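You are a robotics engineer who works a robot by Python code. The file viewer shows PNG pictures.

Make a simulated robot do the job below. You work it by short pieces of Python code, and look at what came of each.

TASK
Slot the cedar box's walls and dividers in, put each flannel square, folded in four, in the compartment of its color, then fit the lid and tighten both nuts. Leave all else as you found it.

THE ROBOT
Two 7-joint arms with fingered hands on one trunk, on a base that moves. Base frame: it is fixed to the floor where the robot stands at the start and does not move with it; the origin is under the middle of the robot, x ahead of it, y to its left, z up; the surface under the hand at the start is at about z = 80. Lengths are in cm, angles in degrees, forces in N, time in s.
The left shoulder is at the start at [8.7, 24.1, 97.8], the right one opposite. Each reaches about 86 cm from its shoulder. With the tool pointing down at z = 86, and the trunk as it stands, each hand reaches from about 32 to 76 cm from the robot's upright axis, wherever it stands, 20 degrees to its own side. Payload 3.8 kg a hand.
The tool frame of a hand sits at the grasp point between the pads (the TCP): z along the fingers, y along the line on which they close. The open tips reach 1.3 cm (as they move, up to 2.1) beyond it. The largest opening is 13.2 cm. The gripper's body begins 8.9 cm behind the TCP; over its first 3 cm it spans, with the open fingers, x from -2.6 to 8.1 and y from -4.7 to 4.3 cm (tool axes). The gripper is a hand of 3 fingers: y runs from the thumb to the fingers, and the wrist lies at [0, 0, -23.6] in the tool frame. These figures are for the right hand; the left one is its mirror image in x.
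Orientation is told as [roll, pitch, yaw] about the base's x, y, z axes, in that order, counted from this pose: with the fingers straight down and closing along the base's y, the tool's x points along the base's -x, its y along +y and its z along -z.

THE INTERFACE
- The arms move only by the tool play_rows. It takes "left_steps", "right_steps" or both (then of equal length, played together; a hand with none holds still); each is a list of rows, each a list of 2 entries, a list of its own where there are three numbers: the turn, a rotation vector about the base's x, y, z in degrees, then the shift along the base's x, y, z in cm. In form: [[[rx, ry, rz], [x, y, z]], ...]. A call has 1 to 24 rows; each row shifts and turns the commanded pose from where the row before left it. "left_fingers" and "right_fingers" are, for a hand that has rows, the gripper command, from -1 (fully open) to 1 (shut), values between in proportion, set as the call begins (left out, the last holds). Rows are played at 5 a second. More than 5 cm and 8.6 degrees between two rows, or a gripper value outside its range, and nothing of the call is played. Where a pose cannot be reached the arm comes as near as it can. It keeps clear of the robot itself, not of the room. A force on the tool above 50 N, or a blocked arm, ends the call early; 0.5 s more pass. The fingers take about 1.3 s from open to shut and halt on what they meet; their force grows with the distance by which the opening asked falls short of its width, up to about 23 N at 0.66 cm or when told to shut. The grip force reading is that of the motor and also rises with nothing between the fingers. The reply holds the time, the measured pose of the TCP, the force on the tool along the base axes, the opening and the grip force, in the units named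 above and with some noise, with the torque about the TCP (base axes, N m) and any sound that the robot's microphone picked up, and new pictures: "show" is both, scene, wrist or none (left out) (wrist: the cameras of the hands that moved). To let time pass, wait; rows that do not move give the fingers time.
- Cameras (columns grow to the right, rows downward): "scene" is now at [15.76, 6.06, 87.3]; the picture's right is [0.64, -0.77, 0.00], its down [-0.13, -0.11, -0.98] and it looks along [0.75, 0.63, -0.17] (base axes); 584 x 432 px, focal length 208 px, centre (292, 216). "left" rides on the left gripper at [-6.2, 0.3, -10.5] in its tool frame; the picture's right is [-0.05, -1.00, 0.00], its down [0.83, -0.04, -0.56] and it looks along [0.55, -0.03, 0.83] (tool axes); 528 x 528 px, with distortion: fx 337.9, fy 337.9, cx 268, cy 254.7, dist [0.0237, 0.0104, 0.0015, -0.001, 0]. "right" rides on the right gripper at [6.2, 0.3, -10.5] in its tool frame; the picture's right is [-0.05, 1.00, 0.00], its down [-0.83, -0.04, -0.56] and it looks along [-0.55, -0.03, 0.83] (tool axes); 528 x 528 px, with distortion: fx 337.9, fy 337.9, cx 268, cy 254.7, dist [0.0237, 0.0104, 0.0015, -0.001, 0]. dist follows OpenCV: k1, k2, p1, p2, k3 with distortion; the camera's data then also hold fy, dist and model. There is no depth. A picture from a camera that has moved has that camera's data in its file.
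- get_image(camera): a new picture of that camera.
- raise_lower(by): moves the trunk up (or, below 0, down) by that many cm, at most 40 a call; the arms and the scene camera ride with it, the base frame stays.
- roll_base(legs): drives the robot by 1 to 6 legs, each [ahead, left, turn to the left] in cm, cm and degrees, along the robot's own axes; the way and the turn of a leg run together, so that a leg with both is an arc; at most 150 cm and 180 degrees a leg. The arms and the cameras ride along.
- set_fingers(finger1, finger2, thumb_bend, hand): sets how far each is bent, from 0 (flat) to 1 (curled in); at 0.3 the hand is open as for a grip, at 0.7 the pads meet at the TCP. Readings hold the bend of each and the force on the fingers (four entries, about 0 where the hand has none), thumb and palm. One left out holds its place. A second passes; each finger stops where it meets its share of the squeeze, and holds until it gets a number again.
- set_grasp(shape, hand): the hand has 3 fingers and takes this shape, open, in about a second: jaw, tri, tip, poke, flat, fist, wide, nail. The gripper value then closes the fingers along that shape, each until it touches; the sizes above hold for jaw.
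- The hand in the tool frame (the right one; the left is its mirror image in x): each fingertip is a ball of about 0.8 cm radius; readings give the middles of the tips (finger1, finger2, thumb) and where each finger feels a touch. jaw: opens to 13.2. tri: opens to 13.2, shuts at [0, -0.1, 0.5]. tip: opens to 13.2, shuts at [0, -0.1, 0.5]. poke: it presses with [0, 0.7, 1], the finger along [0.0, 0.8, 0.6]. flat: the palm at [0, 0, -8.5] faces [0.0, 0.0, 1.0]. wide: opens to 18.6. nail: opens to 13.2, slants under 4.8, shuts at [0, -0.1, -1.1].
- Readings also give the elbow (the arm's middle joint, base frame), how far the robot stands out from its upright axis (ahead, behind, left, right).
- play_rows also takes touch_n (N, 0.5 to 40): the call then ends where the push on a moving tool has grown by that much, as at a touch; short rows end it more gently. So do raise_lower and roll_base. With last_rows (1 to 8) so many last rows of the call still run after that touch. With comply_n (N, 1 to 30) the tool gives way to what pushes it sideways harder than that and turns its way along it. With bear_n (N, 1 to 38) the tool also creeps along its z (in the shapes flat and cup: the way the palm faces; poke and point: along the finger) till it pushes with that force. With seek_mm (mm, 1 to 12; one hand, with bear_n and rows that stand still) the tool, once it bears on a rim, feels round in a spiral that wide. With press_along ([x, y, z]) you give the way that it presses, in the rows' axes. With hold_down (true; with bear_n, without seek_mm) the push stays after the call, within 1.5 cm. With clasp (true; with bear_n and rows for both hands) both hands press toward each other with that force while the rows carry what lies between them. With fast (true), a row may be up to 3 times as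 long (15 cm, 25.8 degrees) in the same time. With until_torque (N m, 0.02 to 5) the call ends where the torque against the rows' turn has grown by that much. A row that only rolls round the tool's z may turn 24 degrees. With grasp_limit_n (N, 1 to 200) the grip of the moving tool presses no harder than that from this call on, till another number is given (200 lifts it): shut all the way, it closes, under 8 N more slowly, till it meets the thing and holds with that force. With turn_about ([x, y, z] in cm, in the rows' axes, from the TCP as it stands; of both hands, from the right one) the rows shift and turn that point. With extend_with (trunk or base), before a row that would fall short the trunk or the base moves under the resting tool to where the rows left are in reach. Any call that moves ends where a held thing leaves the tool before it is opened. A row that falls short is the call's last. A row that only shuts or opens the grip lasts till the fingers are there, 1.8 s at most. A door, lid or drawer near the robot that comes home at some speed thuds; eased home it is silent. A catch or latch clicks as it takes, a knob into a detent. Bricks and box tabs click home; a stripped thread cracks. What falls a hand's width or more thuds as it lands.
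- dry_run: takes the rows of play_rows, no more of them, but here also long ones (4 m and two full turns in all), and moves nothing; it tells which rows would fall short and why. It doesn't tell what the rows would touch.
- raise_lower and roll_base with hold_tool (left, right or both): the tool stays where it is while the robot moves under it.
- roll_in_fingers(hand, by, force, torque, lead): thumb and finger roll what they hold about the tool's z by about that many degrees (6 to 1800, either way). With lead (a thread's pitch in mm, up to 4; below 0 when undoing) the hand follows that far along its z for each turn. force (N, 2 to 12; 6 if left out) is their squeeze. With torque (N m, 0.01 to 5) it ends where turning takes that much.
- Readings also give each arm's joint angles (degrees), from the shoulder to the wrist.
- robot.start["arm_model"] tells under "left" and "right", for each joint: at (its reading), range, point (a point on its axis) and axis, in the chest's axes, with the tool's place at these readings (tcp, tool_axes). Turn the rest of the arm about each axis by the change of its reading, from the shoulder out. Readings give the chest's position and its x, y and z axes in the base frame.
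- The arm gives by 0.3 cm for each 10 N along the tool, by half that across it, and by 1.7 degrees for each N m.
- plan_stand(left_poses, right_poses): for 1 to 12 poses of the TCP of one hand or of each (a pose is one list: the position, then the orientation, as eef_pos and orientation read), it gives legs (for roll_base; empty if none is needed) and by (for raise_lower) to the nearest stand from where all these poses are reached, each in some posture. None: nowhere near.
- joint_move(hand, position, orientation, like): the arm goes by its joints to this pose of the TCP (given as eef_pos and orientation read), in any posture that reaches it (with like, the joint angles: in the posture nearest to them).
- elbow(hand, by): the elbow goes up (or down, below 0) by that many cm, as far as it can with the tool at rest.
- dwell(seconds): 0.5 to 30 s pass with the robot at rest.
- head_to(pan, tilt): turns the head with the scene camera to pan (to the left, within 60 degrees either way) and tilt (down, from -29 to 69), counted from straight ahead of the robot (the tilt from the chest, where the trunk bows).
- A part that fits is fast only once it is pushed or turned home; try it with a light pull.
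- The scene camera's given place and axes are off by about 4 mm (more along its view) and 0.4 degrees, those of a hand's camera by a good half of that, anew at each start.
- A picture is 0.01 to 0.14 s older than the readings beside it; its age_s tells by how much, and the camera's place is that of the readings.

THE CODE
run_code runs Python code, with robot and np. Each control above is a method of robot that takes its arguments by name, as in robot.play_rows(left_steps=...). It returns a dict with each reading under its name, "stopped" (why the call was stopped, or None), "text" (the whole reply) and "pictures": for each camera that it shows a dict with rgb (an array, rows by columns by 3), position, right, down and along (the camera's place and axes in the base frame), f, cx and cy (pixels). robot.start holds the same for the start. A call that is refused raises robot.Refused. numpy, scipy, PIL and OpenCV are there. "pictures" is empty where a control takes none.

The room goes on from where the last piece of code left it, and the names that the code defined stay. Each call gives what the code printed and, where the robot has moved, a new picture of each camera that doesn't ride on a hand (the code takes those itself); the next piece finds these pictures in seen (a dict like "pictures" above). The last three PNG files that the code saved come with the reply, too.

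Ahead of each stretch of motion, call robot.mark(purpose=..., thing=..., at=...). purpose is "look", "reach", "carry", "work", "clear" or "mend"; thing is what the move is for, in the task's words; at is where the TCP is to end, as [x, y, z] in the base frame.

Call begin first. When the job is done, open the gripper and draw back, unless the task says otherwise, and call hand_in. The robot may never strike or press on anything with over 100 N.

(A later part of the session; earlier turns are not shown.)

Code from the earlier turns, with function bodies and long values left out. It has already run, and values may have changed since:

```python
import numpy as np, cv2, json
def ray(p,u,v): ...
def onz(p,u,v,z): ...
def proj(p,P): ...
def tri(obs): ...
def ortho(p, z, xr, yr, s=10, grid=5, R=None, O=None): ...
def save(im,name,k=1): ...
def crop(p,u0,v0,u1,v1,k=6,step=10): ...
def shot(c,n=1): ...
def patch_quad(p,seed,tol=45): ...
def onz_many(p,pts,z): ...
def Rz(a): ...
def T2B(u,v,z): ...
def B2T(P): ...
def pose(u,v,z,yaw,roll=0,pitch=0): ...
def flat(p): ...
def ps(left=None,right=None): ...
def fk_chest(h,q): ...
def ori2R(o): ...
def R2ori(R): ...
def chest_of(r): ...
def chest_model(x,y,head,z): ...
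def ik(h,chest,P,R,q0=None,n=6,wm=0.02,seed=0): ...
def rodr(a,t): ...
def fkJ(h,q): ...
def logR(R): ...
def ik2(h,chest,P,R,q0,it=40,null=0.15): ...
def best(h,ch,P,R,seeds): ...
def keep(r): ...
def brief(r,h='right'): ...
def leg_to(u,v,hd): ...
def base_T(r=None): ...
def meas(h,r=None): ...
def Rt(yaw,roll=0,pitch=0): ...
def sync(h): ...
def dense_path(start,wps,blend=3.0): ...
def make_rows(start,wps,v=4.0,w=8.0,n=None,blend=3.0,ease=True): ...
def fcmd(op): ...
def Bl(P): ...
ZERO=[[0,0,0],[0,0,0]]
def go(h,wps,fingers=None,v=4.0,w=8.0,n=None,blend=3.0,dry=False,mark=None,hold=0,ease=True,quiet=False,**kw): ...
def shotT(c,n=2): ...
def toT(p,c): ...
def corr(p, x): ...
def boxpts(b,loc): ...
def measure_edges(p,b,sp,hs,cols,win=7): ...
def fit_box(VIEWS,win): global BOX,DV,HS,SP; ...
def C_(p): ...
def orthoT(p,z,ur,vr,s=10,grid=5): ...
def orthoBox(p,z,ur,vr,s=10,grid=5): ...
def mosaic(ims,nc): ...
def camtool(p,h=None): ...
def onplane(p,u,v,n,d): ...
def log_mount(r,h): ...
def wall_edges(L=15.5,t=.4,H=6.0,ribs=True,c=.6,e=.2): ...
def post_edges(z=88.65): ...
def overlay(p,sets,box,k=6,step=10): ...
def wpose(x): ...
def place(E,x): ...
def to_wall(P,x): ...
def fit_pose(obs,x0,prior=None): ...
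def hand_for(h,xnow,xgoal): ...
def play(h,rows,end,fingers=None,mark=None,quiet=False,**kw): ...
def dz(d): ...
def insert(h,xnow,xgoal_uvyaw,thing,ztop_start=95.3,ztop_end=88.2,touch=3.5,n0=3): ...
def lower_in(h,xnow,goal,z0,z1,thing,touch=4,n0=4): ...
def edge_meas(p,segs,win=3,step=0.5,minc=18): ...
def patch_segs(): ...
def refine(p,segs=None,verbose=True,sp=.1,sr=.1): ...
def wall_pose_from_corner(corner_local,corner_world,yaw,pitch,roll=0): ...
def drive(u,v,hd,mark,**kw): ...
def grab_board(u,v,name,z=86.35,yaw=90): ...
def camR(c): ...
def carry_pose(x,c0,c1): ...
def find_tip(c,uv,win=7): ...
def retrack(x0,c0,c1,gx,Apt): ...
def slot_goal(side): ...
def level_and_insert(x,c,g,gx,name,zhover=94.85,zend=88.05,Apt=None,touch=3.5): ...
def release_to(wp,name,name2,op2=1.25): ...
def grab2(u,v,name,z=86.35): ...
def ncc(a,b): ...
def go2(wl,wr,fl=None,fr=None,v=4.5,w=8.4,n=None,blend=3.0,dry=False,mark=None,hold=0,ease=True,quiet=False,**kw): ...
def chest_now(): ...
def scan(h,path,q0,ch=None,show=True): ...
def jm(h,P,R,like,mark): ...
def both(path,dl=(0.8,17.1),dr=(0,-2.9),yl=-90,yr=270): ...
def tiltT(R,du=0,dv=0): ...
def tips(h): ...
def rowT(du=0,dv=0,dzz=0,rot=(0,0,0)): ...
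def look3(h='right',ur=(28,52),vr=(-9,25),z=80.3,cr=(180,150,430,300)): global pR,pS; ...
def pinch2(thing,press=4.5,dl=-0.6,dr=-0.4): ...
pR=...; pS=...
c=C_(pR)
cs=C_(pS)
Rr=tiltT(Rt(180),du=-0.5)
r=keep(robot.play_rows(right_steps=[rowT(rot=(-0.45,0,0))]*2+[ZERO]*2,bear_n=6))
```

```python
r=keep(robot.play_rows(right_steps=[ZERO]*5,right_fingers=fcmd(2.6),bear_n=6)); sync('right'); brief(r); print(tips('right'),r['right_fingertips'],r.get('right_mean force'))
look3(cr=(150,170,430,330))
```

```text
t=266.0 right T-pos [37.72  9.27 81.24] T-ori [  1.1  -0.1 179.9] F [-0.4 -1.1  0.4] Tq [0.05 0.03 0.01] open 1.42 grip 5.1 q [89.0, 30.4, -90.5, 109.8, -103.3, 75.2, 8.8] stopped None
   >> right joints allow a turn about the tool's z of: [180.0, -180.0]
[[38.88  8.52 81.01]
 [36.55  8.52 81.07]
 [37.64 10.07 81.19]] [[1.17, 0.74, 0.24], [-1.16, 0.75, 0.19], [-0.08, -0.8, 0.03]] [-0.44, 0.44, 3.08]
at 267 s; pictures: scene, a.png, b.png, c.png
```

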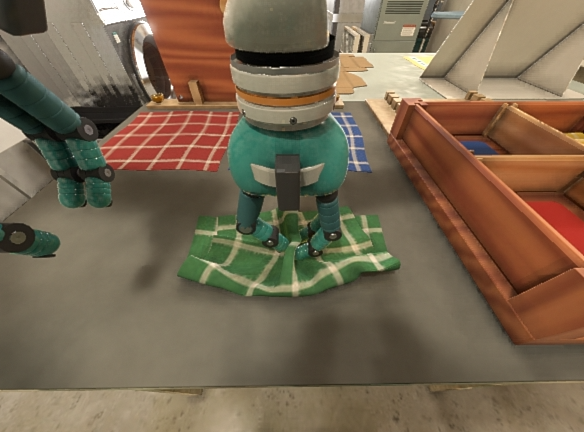

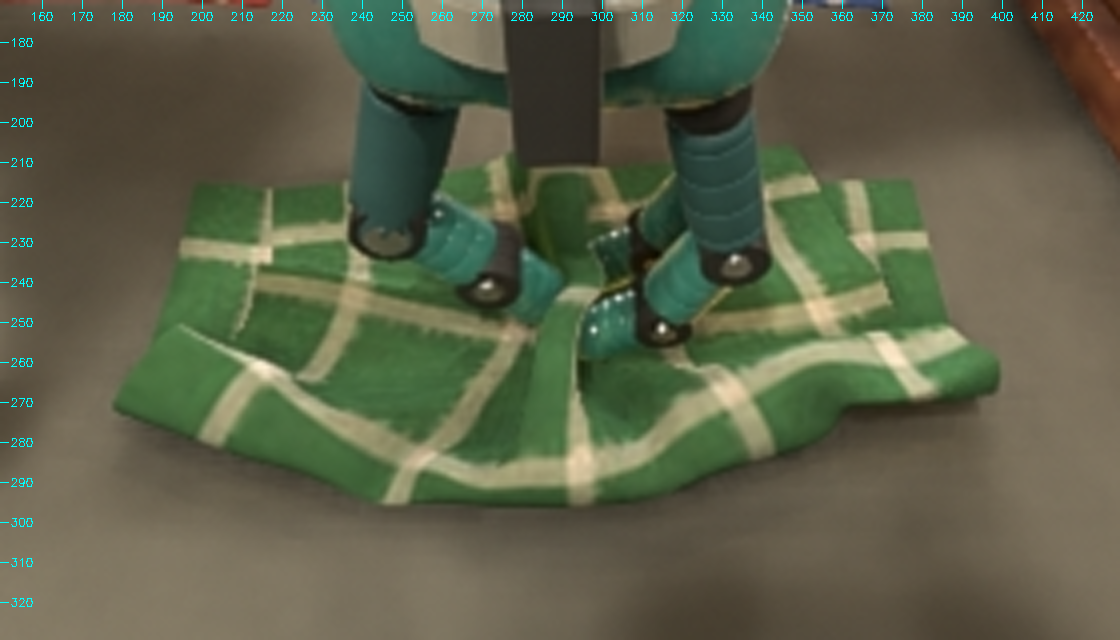

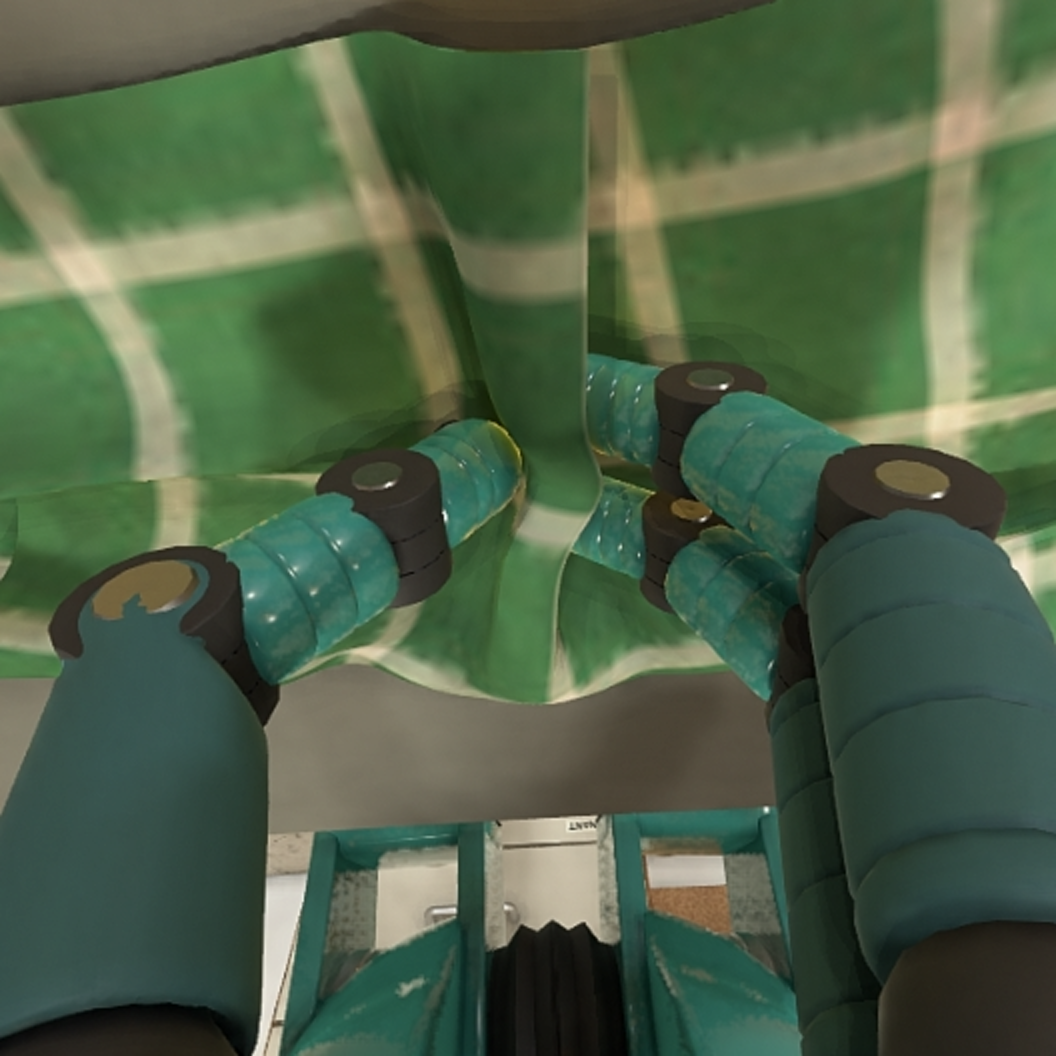

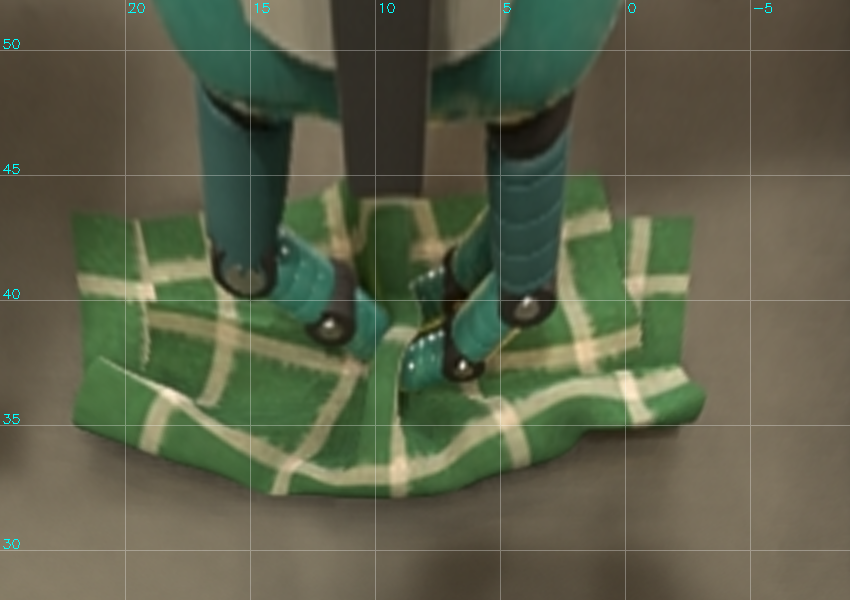

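```python
robot.mark(purpose='mend',thing='green flannel square',at=Bl((37.7,9.3,81.6)))
r=keep(robot.play_rows(right_steps=[rowT(0,0,0.12)]*2+[ZERO]*5,right_fingers=fcmd(8.5),bear_n=1.5)); sync('right'); brief(r); print(tips('right'),r['right_fingertips'],r.get('right_mean force'))
look3(cr=(150,170,430,330))
```

```text
t=268.6 right T-pos [37.53  9.37 81.51] T-ori [  1.1  -0.1 179.9] F [0.5 0.2 1.8] Tq [ 0.04 -0.01  0.02] open 5.06 grip 4.2 q [89.1, 30.6, -90.3, 110.1, -103.2, 75.3, 8.9] stopped None
   >> right joints allow a turn about the tool's z of: [180.0, -180.0]
[[38.76  6.03 80.99]
 [36.35  5.97 81.14]
 [37.49 12.41 81.1 ]] [[1.24, 3.32, 0.58], [-1.17, 3.39, 0.44], [-0.04, -3.05, 0.35]] [-0.17, -0.01, 1.35]
at 269 s; pictures: scene, a.png, b.png, c.png
```

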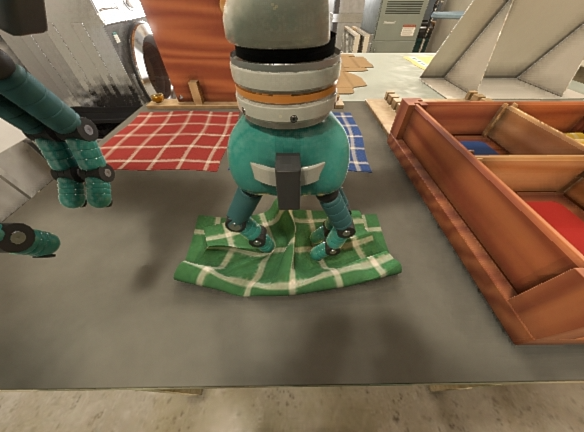

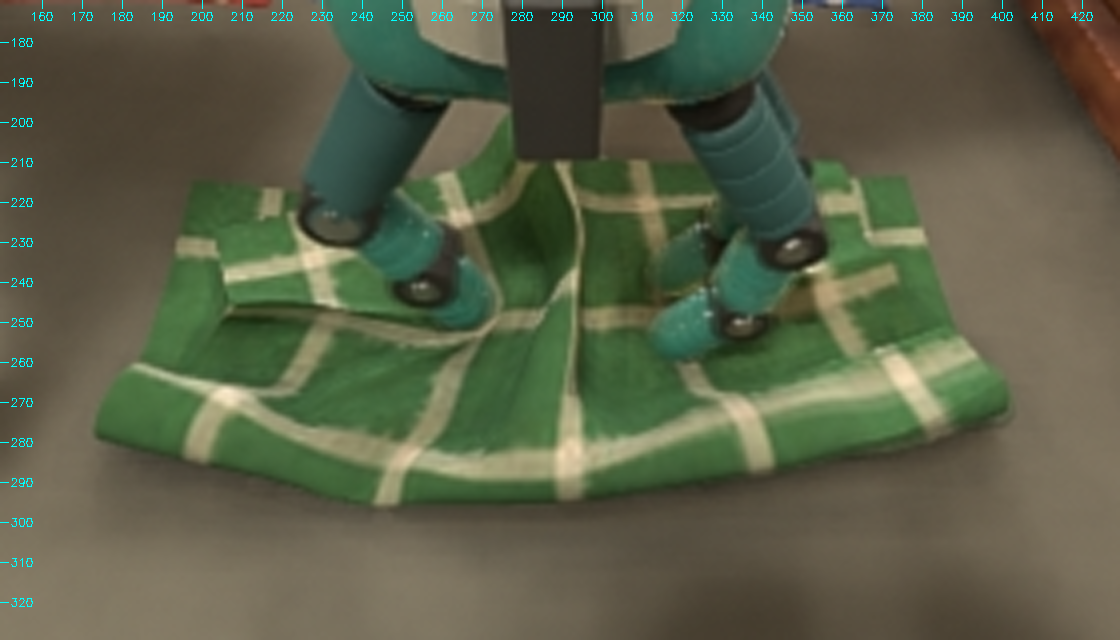

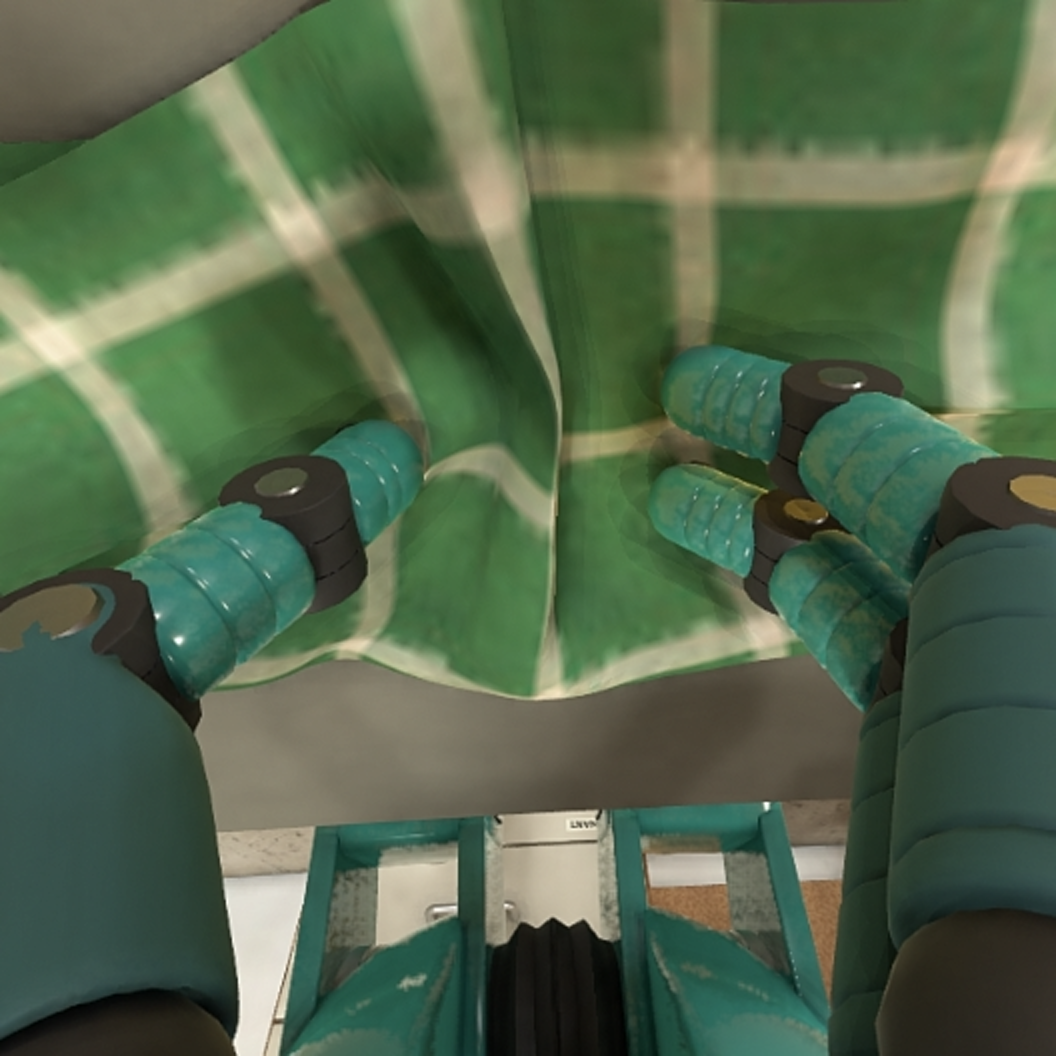

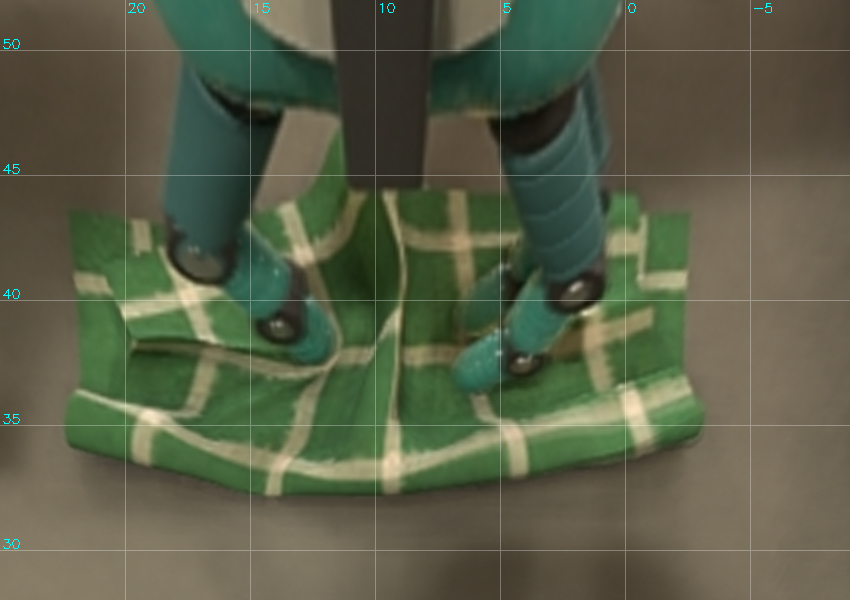

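```python
Rr=tiltT(Rt(186),du=-0.7)
wp=[((37.2,9.3,83.8),Rt(181)),((33.5,9.3,84.0),Rr),((33.4,9.3,81.9),Rr)]
d=go('right',wp,v=1.3,blend=1.2,dry=True)
if 'every row is in reach' in d['text']:
    r=go('right',wp,v=1.3,blend=1.2,fingers=fcmd(9.0),mark=('mend','green flannel square'))
    r=keep(robot.play_rows(right_steps=[rowT(0,0,-0.12)]*2+[ZERO]*3,bear_n=3)); sync('right'); brief(r); print(tips('right'),r['right_fingertips'],r.get('right_mean force'))
    look3(cr=(150,170,430,330))
```

```text
7 rows
every row is in reach
right fingertips at the last pose, as now bent (base frame): [[29.3, 20.3, 81.4], [27.1, 19.1, 81.4], [25.2, 24.7, 81.5]]
t=271.0 right T-pos [33.44  9.22 81.94] T-ori [   0.7    0.1 -173.9] F [ 0.4 -0.7 -0.8] Tq [ 0.03 -0.01  0.01] open 8.85 grip 0.1 q [89.1, 30.4, -91.2, 118.2, -106.0, 76.3, 11.2] stopped None
   >> right joints allow a turn about the tool's z of: [180.0, -190.0]
t=272.4 right T-pos [33.39  9.17 81.43] T-ori [   0.7    0.1 -173.9] F [0.4 0.8 4.5] Tq [ 0.01 -0.02  0.01] open 8.95 grip 0.1 q [88.7, 30.1, -91.5, 117.7, -106.6, 76.0, 11.1] stopped None
   >> right joints allow a turn about the tool's z of: [180.0, -190.0]
[[35.2   4.06 80.97]
 [32.73  3.72 81.  ]
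 [32.77 14.5  80.92]] [[1.25, 5.27, 0.53], [-1.24, 5.34, 0.49], [-0.05, -5.37, 0.44]] [-0.2, 0.24, 2.99]
at 273 s; pictures: scene, a.png, b.png, c.png
```

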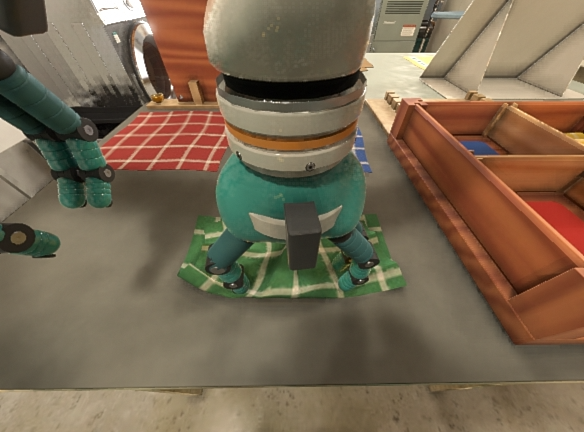

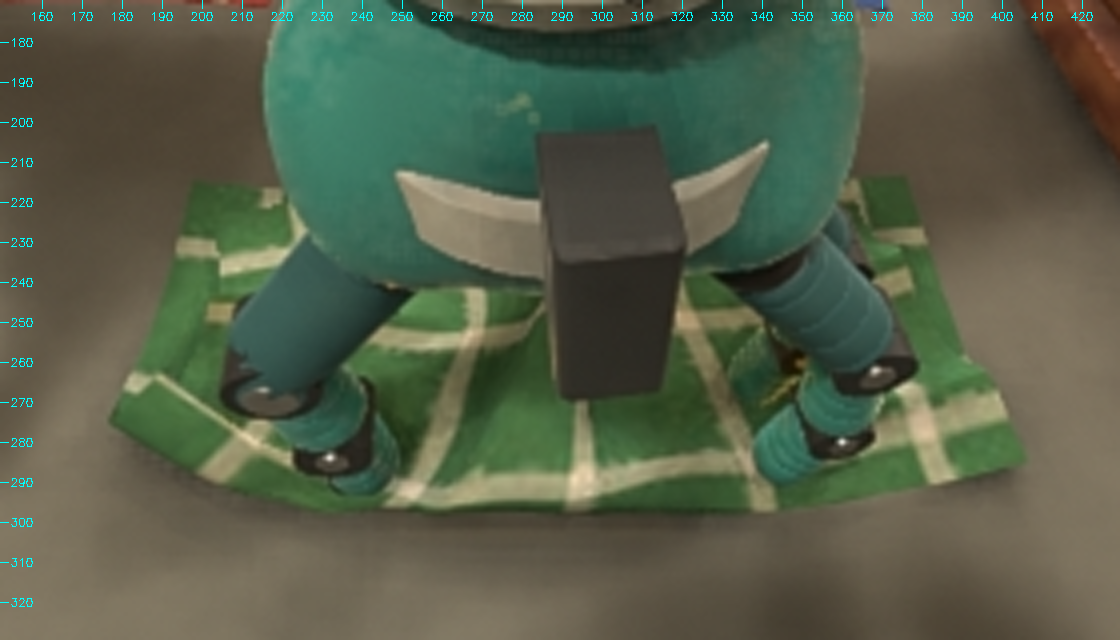

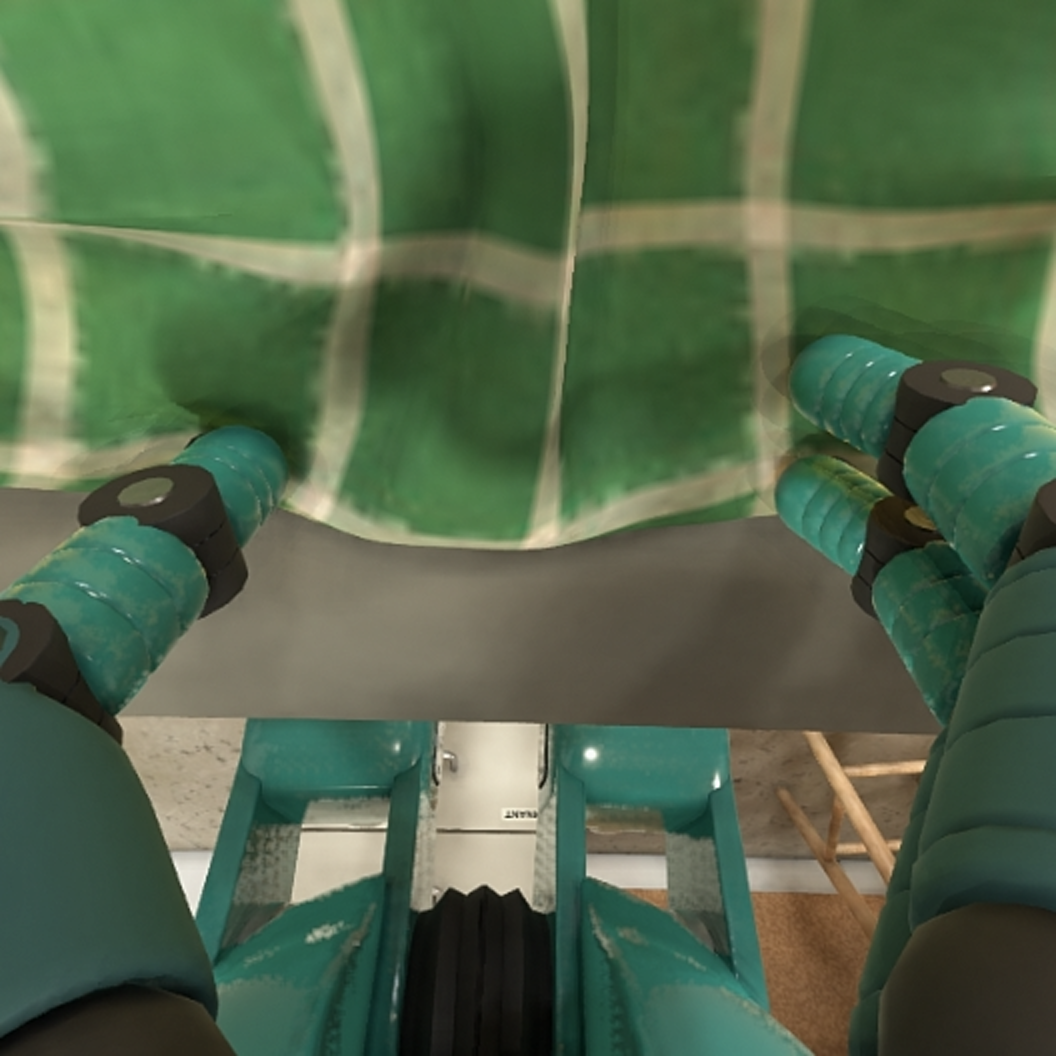

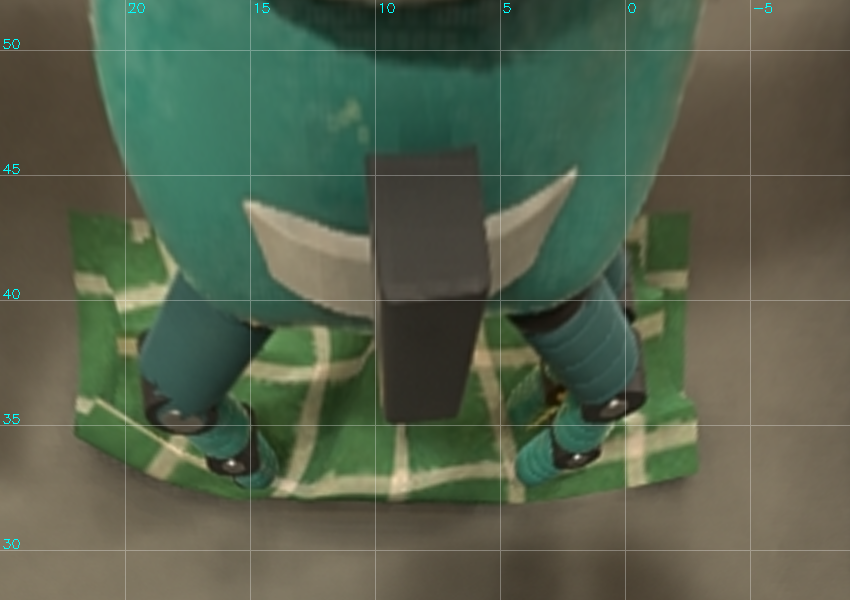

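```python
r=keep(robot.play_rows(right_steps=[ZERO]*6,right_fingers=fcmd(3.2),bear_n=3)); sync('right'); brief(r); print(tips('right'),r['right_fingertips'],r.get('right_mean force'))
look3(cr=(150,170,430,330))
```

```text
t=274.2 right T-pos [33.4   9.11 81.44] T-ori [   0.7    0.1 -173.9] F [0.2 0.2 0.3] Tq [-0.    0.02 -0.01] open 2.39 grip 8.6 q [88.7, 30.2, -91.5, 117.8, -106.6, 76.0, 11.1] stopped None
   >> right joints allow a turn about the tool's z of: [180.0, -190.0]
[[34.72  7.87 81.28]
 [32.35  7.75 81.35]
 [33.27 10.1  81.57]] [[1.18, 1.37, 0.18], [-1.19, 1.24, 0.1], [-0.02, -0.99, -0.14]] [0.1, -0.67, 2.99]
at 275 s; pictures: scene, a.png, b.png, c.png
```

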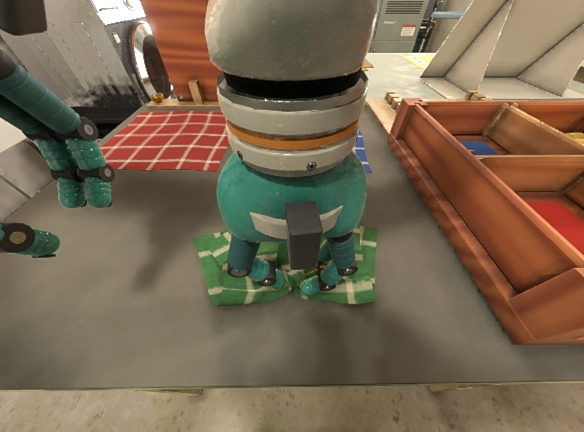

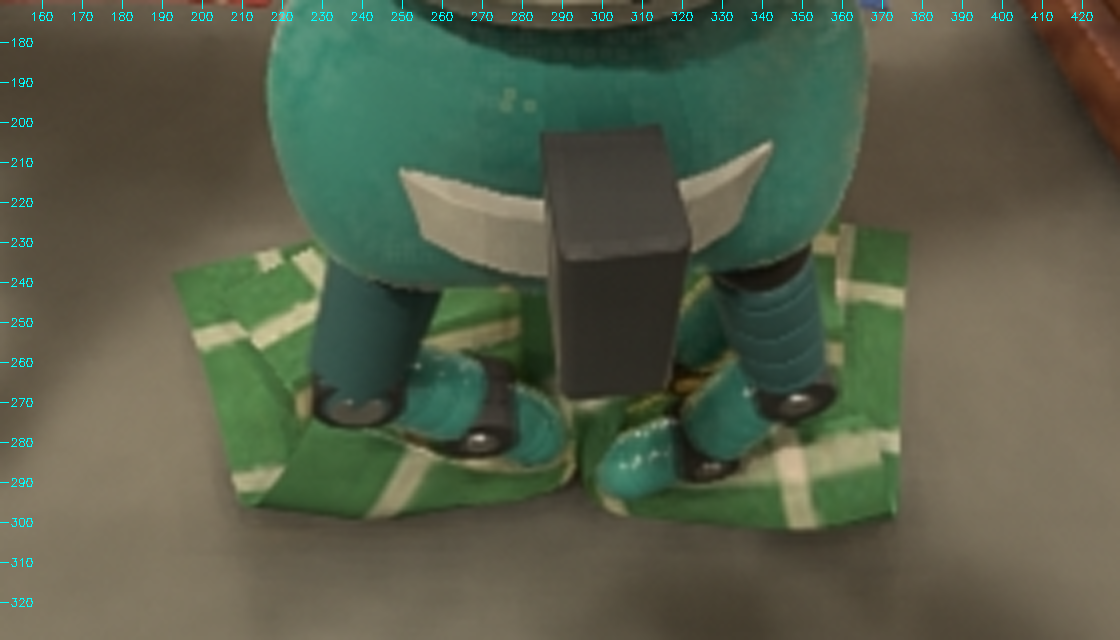

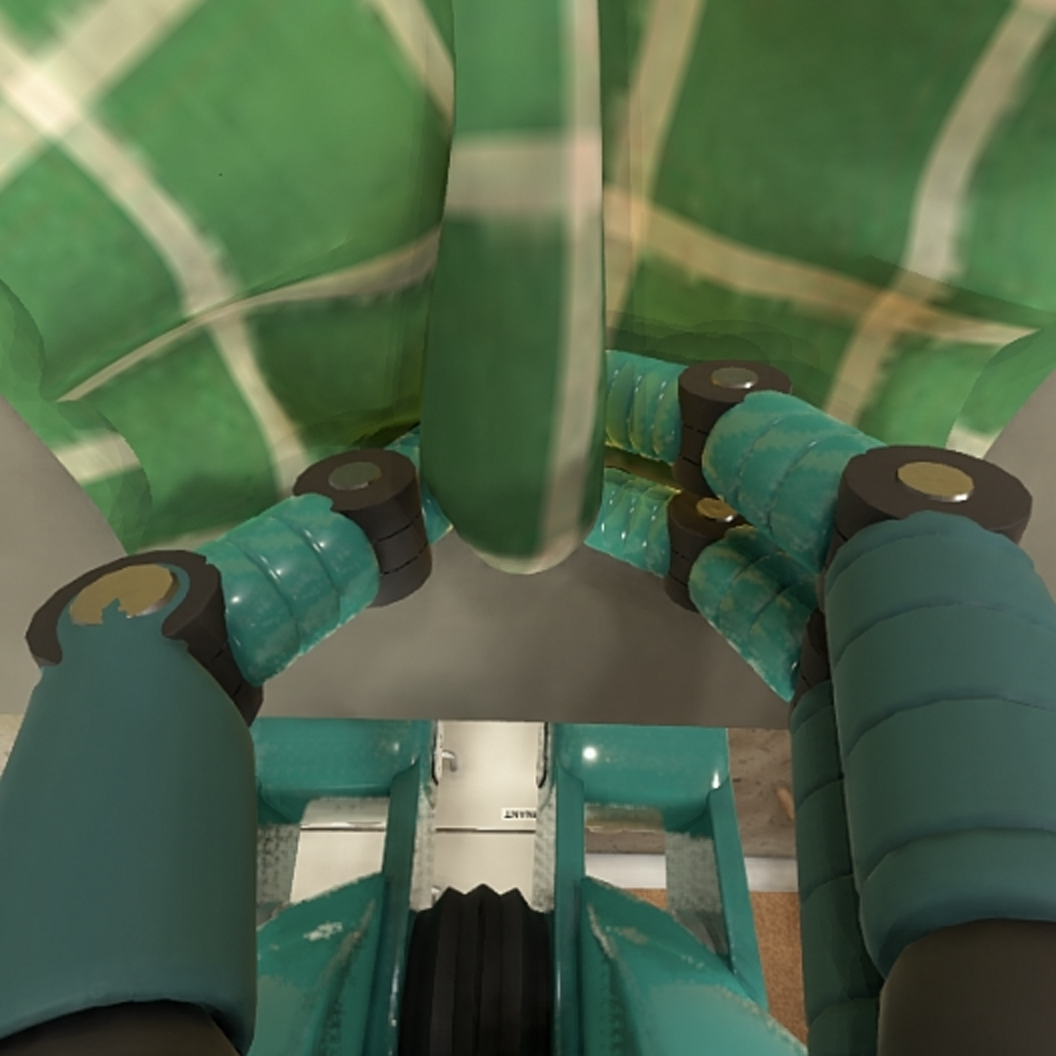

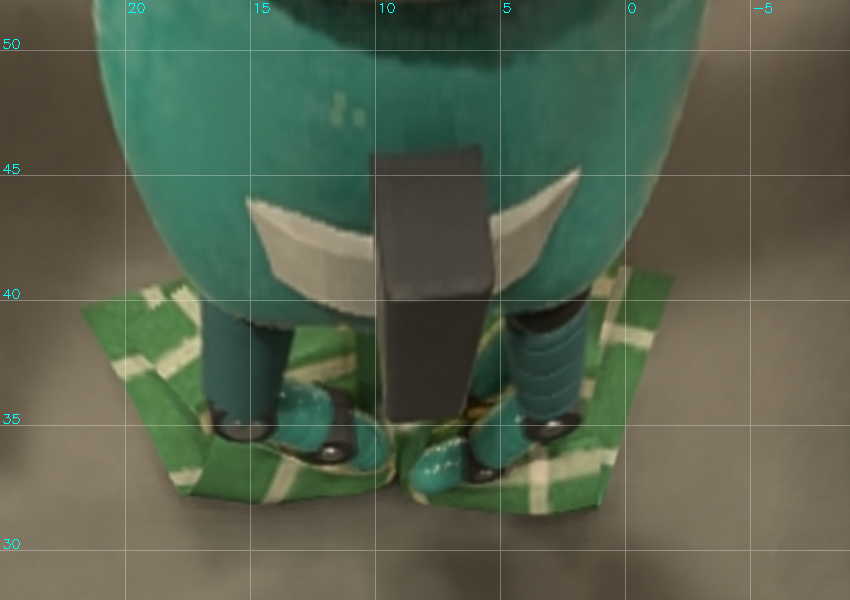

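```python
Rr=tiltT(Rt(185),du=-0.7)
r=go('right',[((33.5,9.15,81.95),Rr),((36.6,9.3,81.9),Rr)],v=0.9,blend=0.4,fingers=fcmd(3.6),mark=('reach','green flannel square'),ease=True)
print(tips('right'),r['right_fingertips'])
look3(cr=(150,170,430,330))
```

```text
t=276.7 right T-pos [36.77  9.37 81.79] T-ori [   0.6    0.1 -174.8] F [0.8 0.2 0.9] Tq [-0.01 -0.    0.  ] open 3.56 grip 0.0 q [89.3, 30.9, -90.1, 112.4, -103.8, 75.5, 5.7] stopped None
   >> right joints allow a turn about the tool's z of: [180.0, -180.0]
[[38.28  6.86 81.34]
 [35.79  6.72 81.31]
 [36.52 12.   81.32]] [[1.27, 2.63, 0.48], [-1.22, 2.54, 0.5], [-0.01, -2.65, 0.44]]
at 277 s; pictures: scene, a.png, b.png, c.png
```

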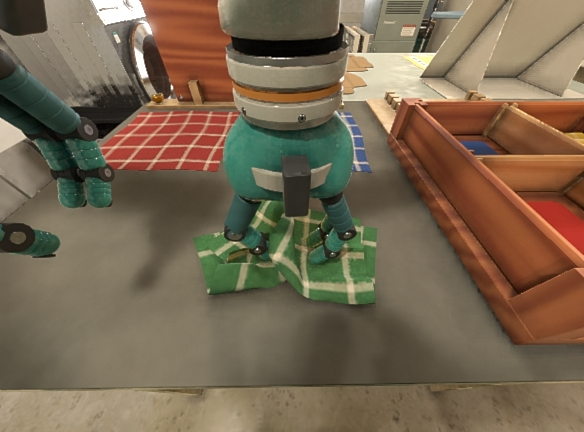

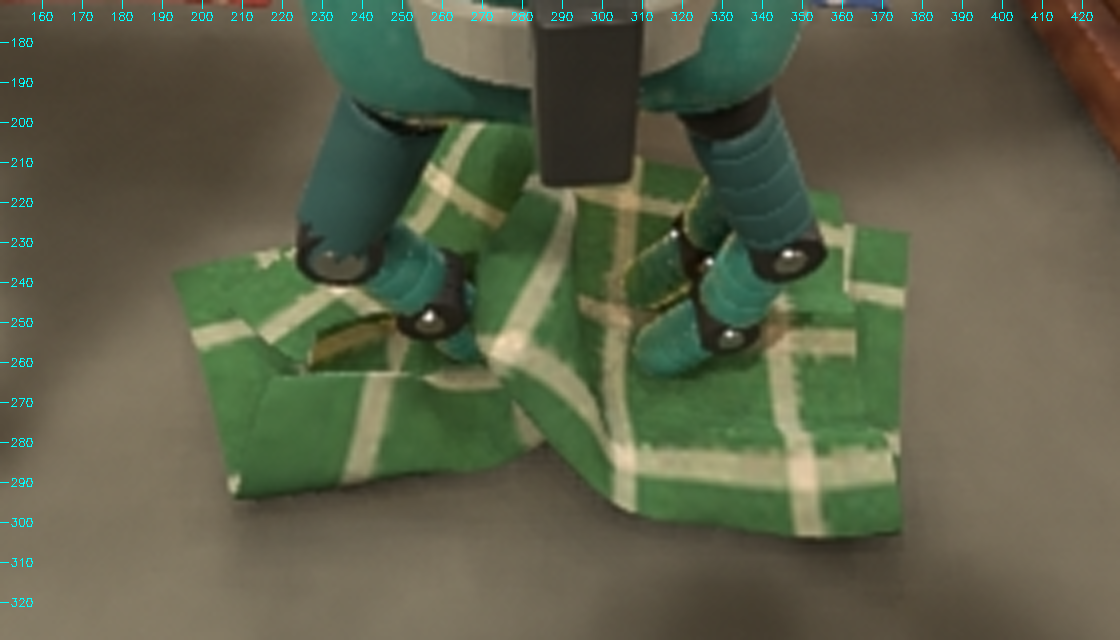

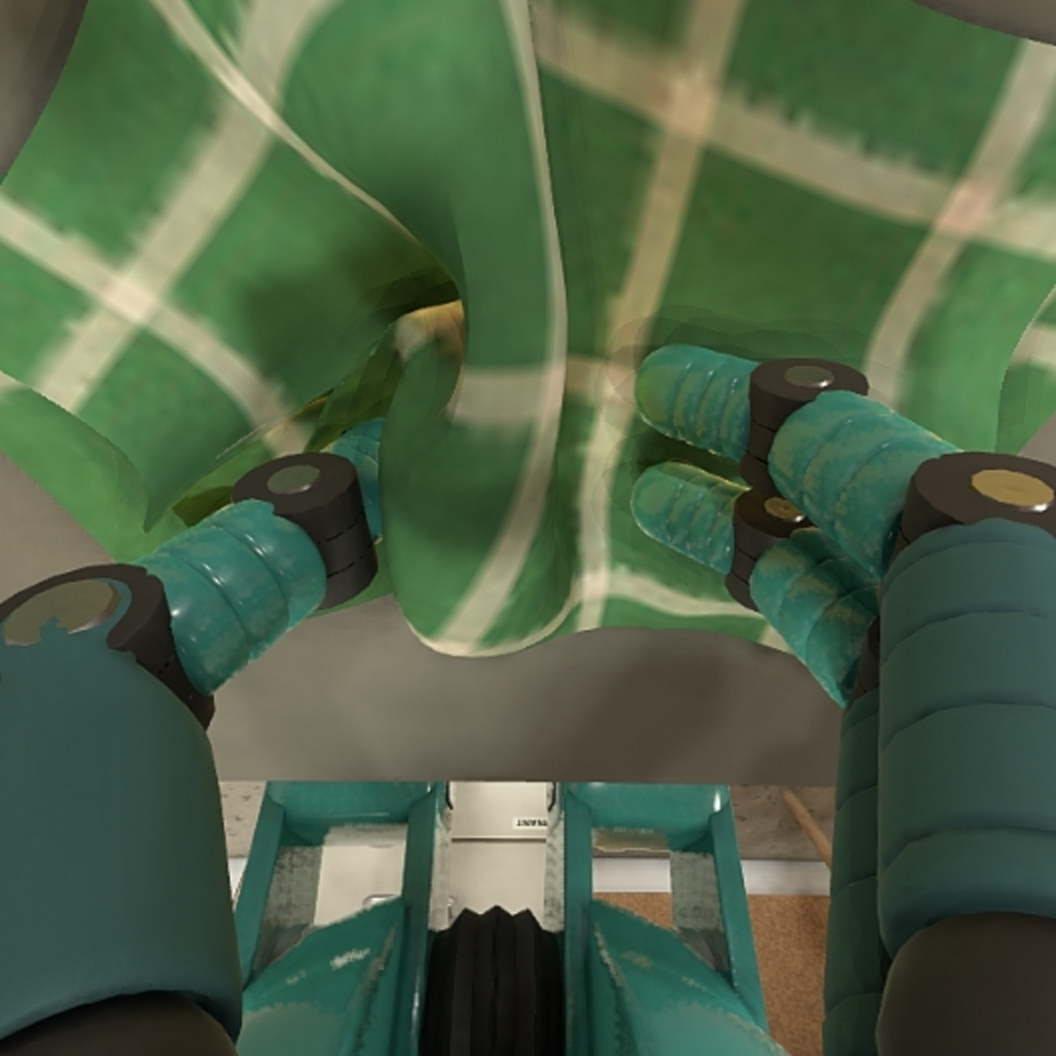

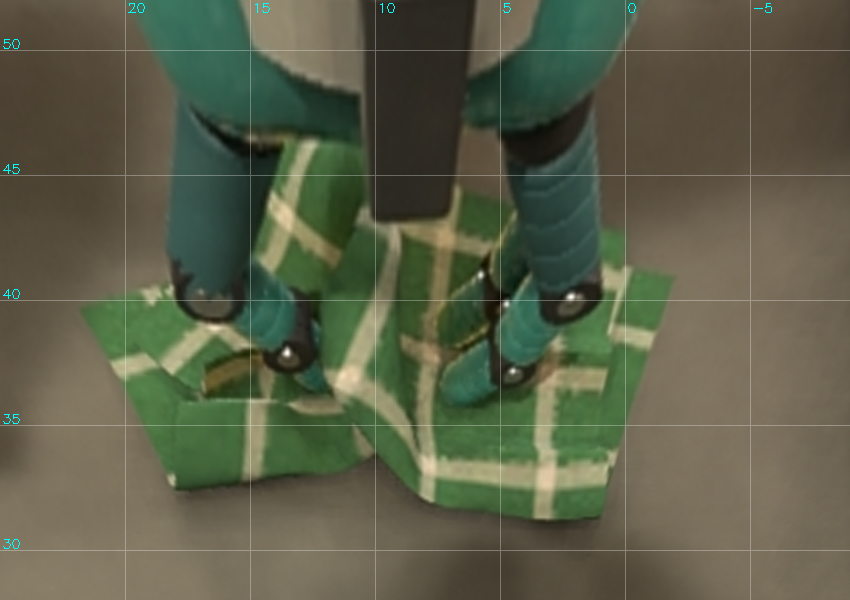

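```python
Rr=tiltT(Rt(185),du=-4)
r=go('right',[((36.5,9.6,82.1),Rr),((32.6,10.6,82.1),Rr),((32.4,10.6,84.0),Rr)],v=1.0,blend=0.8,mark=('mend','green flannel square'))
print(tips('right'))
look3(cr=(150,170,430,330))
```

```text
t=278.7 right T-pos [32.46 10.8  84.12] T-ori [   4.1   -0.4 -174.7] F [ 0.3 -0.6 -0.1] Tq [ 0.04 -0.01 -0.01] open 3.56 grip 0.0 q [92.3, 25.9, -89.0, 116.8, -101.4, 81.2, 14.7] stopped None
   >> right joints allow a turn about the tool's z of: [170.0, -190.0]
[[33.97  8.27 83.82]
 [31.48  8.13 83.81]
 [32.2  13.4  83.49]]
at 279 s; pictures: scene, a.png, b.png, c.png
```

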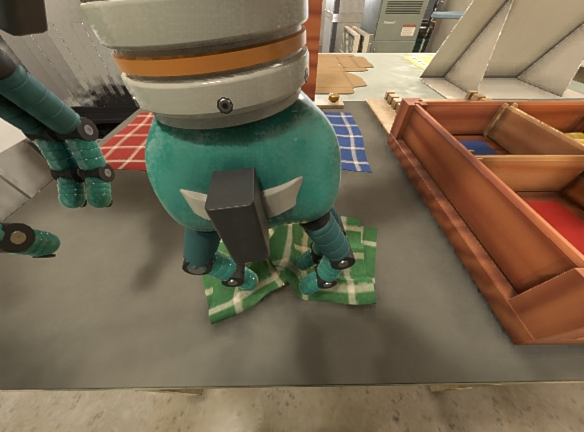

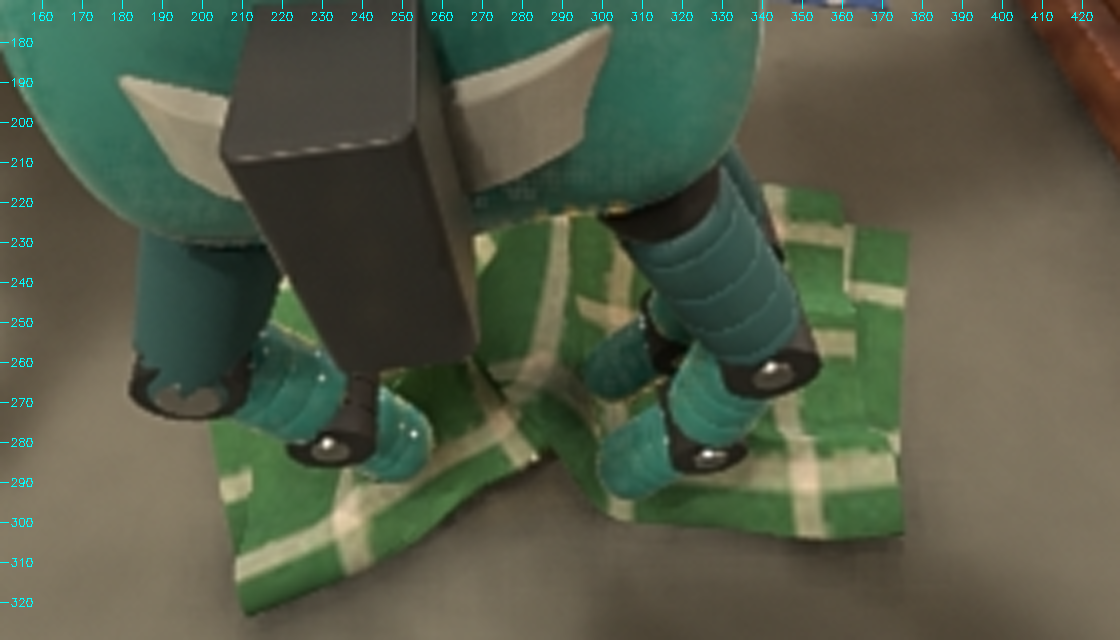

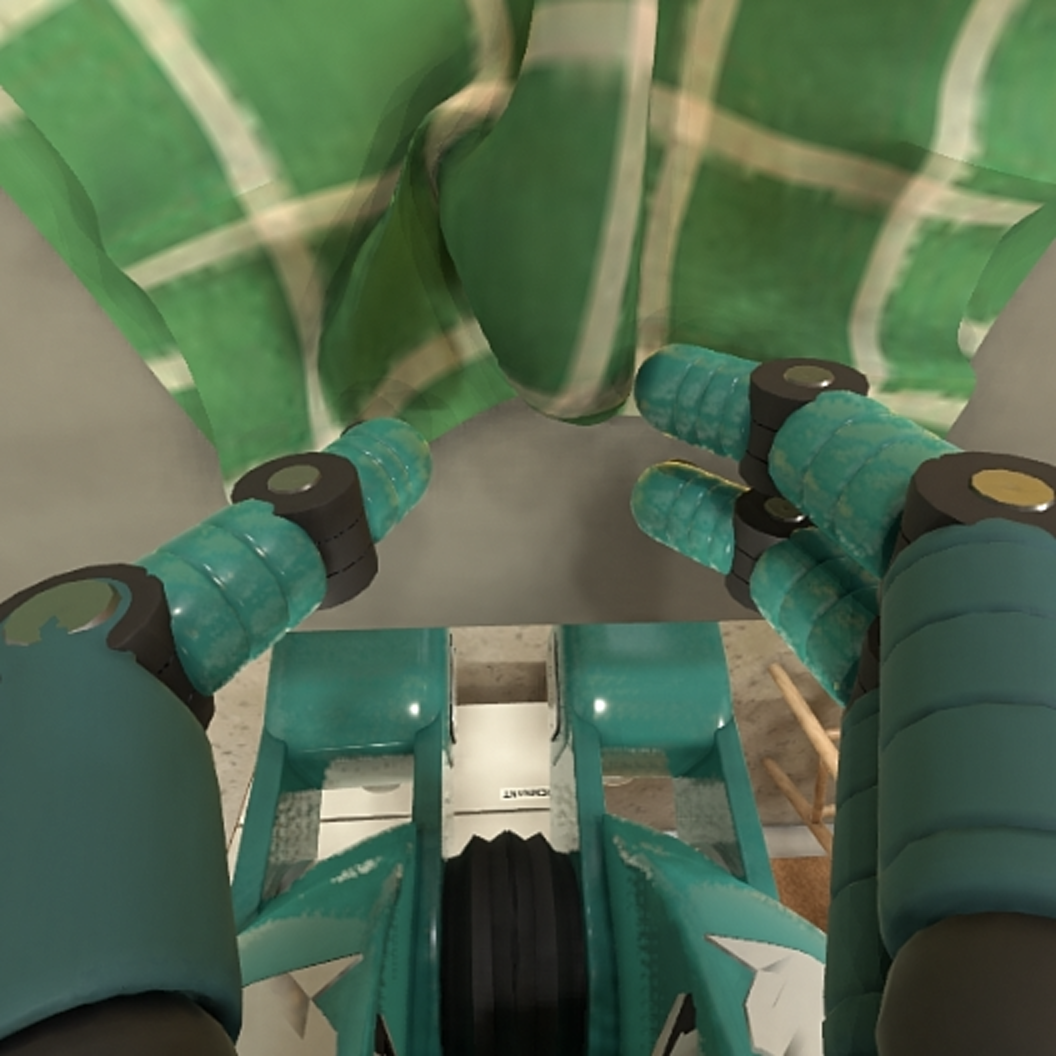

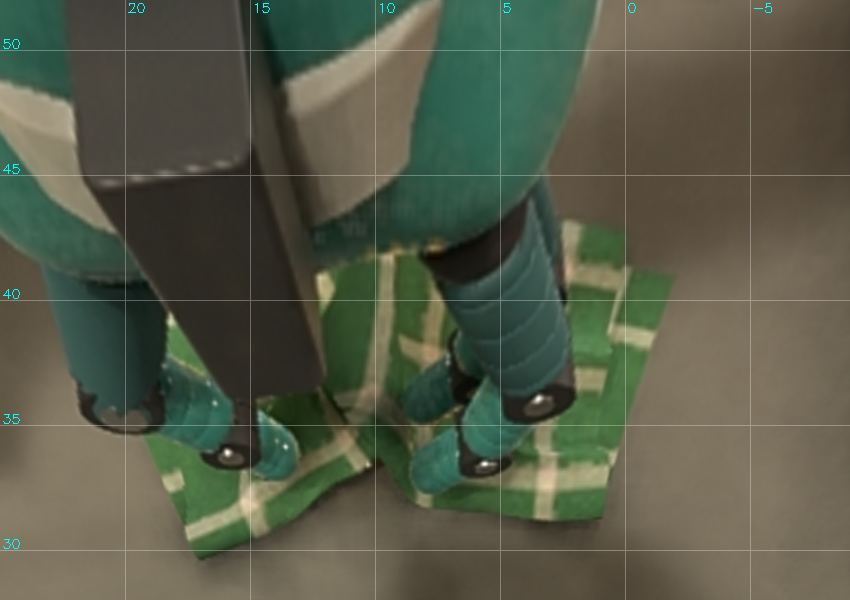

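```python
Rr=tiltT(Rt(184),du=-0.7)
r=go('right',[((36.1,9.7,84.2),Rr),((36.2,9.6,81.85),Rr)],v=1.3,blend=1.0,fingers=fcmd(5.0),mark=('reach','green flannel square'))
print(tips('right'))
pR0=shotT('right',2)
r=keep(robot.play_rows(right_steps=[ZERO]*1,right_fingers=1)); brief(r); print(r['right_fingertips'])
look3(cr=(150,170,430,330)); save(np.hstack([pR0['rgb'],pR['rgb']]),'b.png',1.3)
```

```text
t=280.3 right T-pos [36.3   9.68 81.87] T-ori [   0.9   -0.1 -175.7] F [-0.4 -0.1  1. ] Tq [ 0.01 -0.02 -0.01] open 4.95 grip 0.0 q [88.8, 30.2, -89.6, 112.5, -104.1, 76.5, 7.2] stopped None
   >> right joints allow a turn about the tool's z of: [180.0, -180.0]
[[37.72  6.46 81.42]
 [35.28  6.31 81.45]
 [36.05 13.06 81.48]]
t=282.4 right T-pos [36.31  9.68 81.89] T-ori [   0.9   -0.  -175.7] F [0.  0.  1.3] Tq [-0.01  0.    0.01] open 0.0 grip 8.3 q [88.8, 30.2, -89.6, 112.5, -104.0, 76.5, 7.2] stopped None
   >> right joints allow a turn about the tool's z of: [180.0, -180.0]
[[1.24, 0.8, 0.66], [-1.24, 0.66, 0.77], [-0.04, -1.05, 0.66]]
at 283 s; pictures: scene, a.png, c.png, b.png
```

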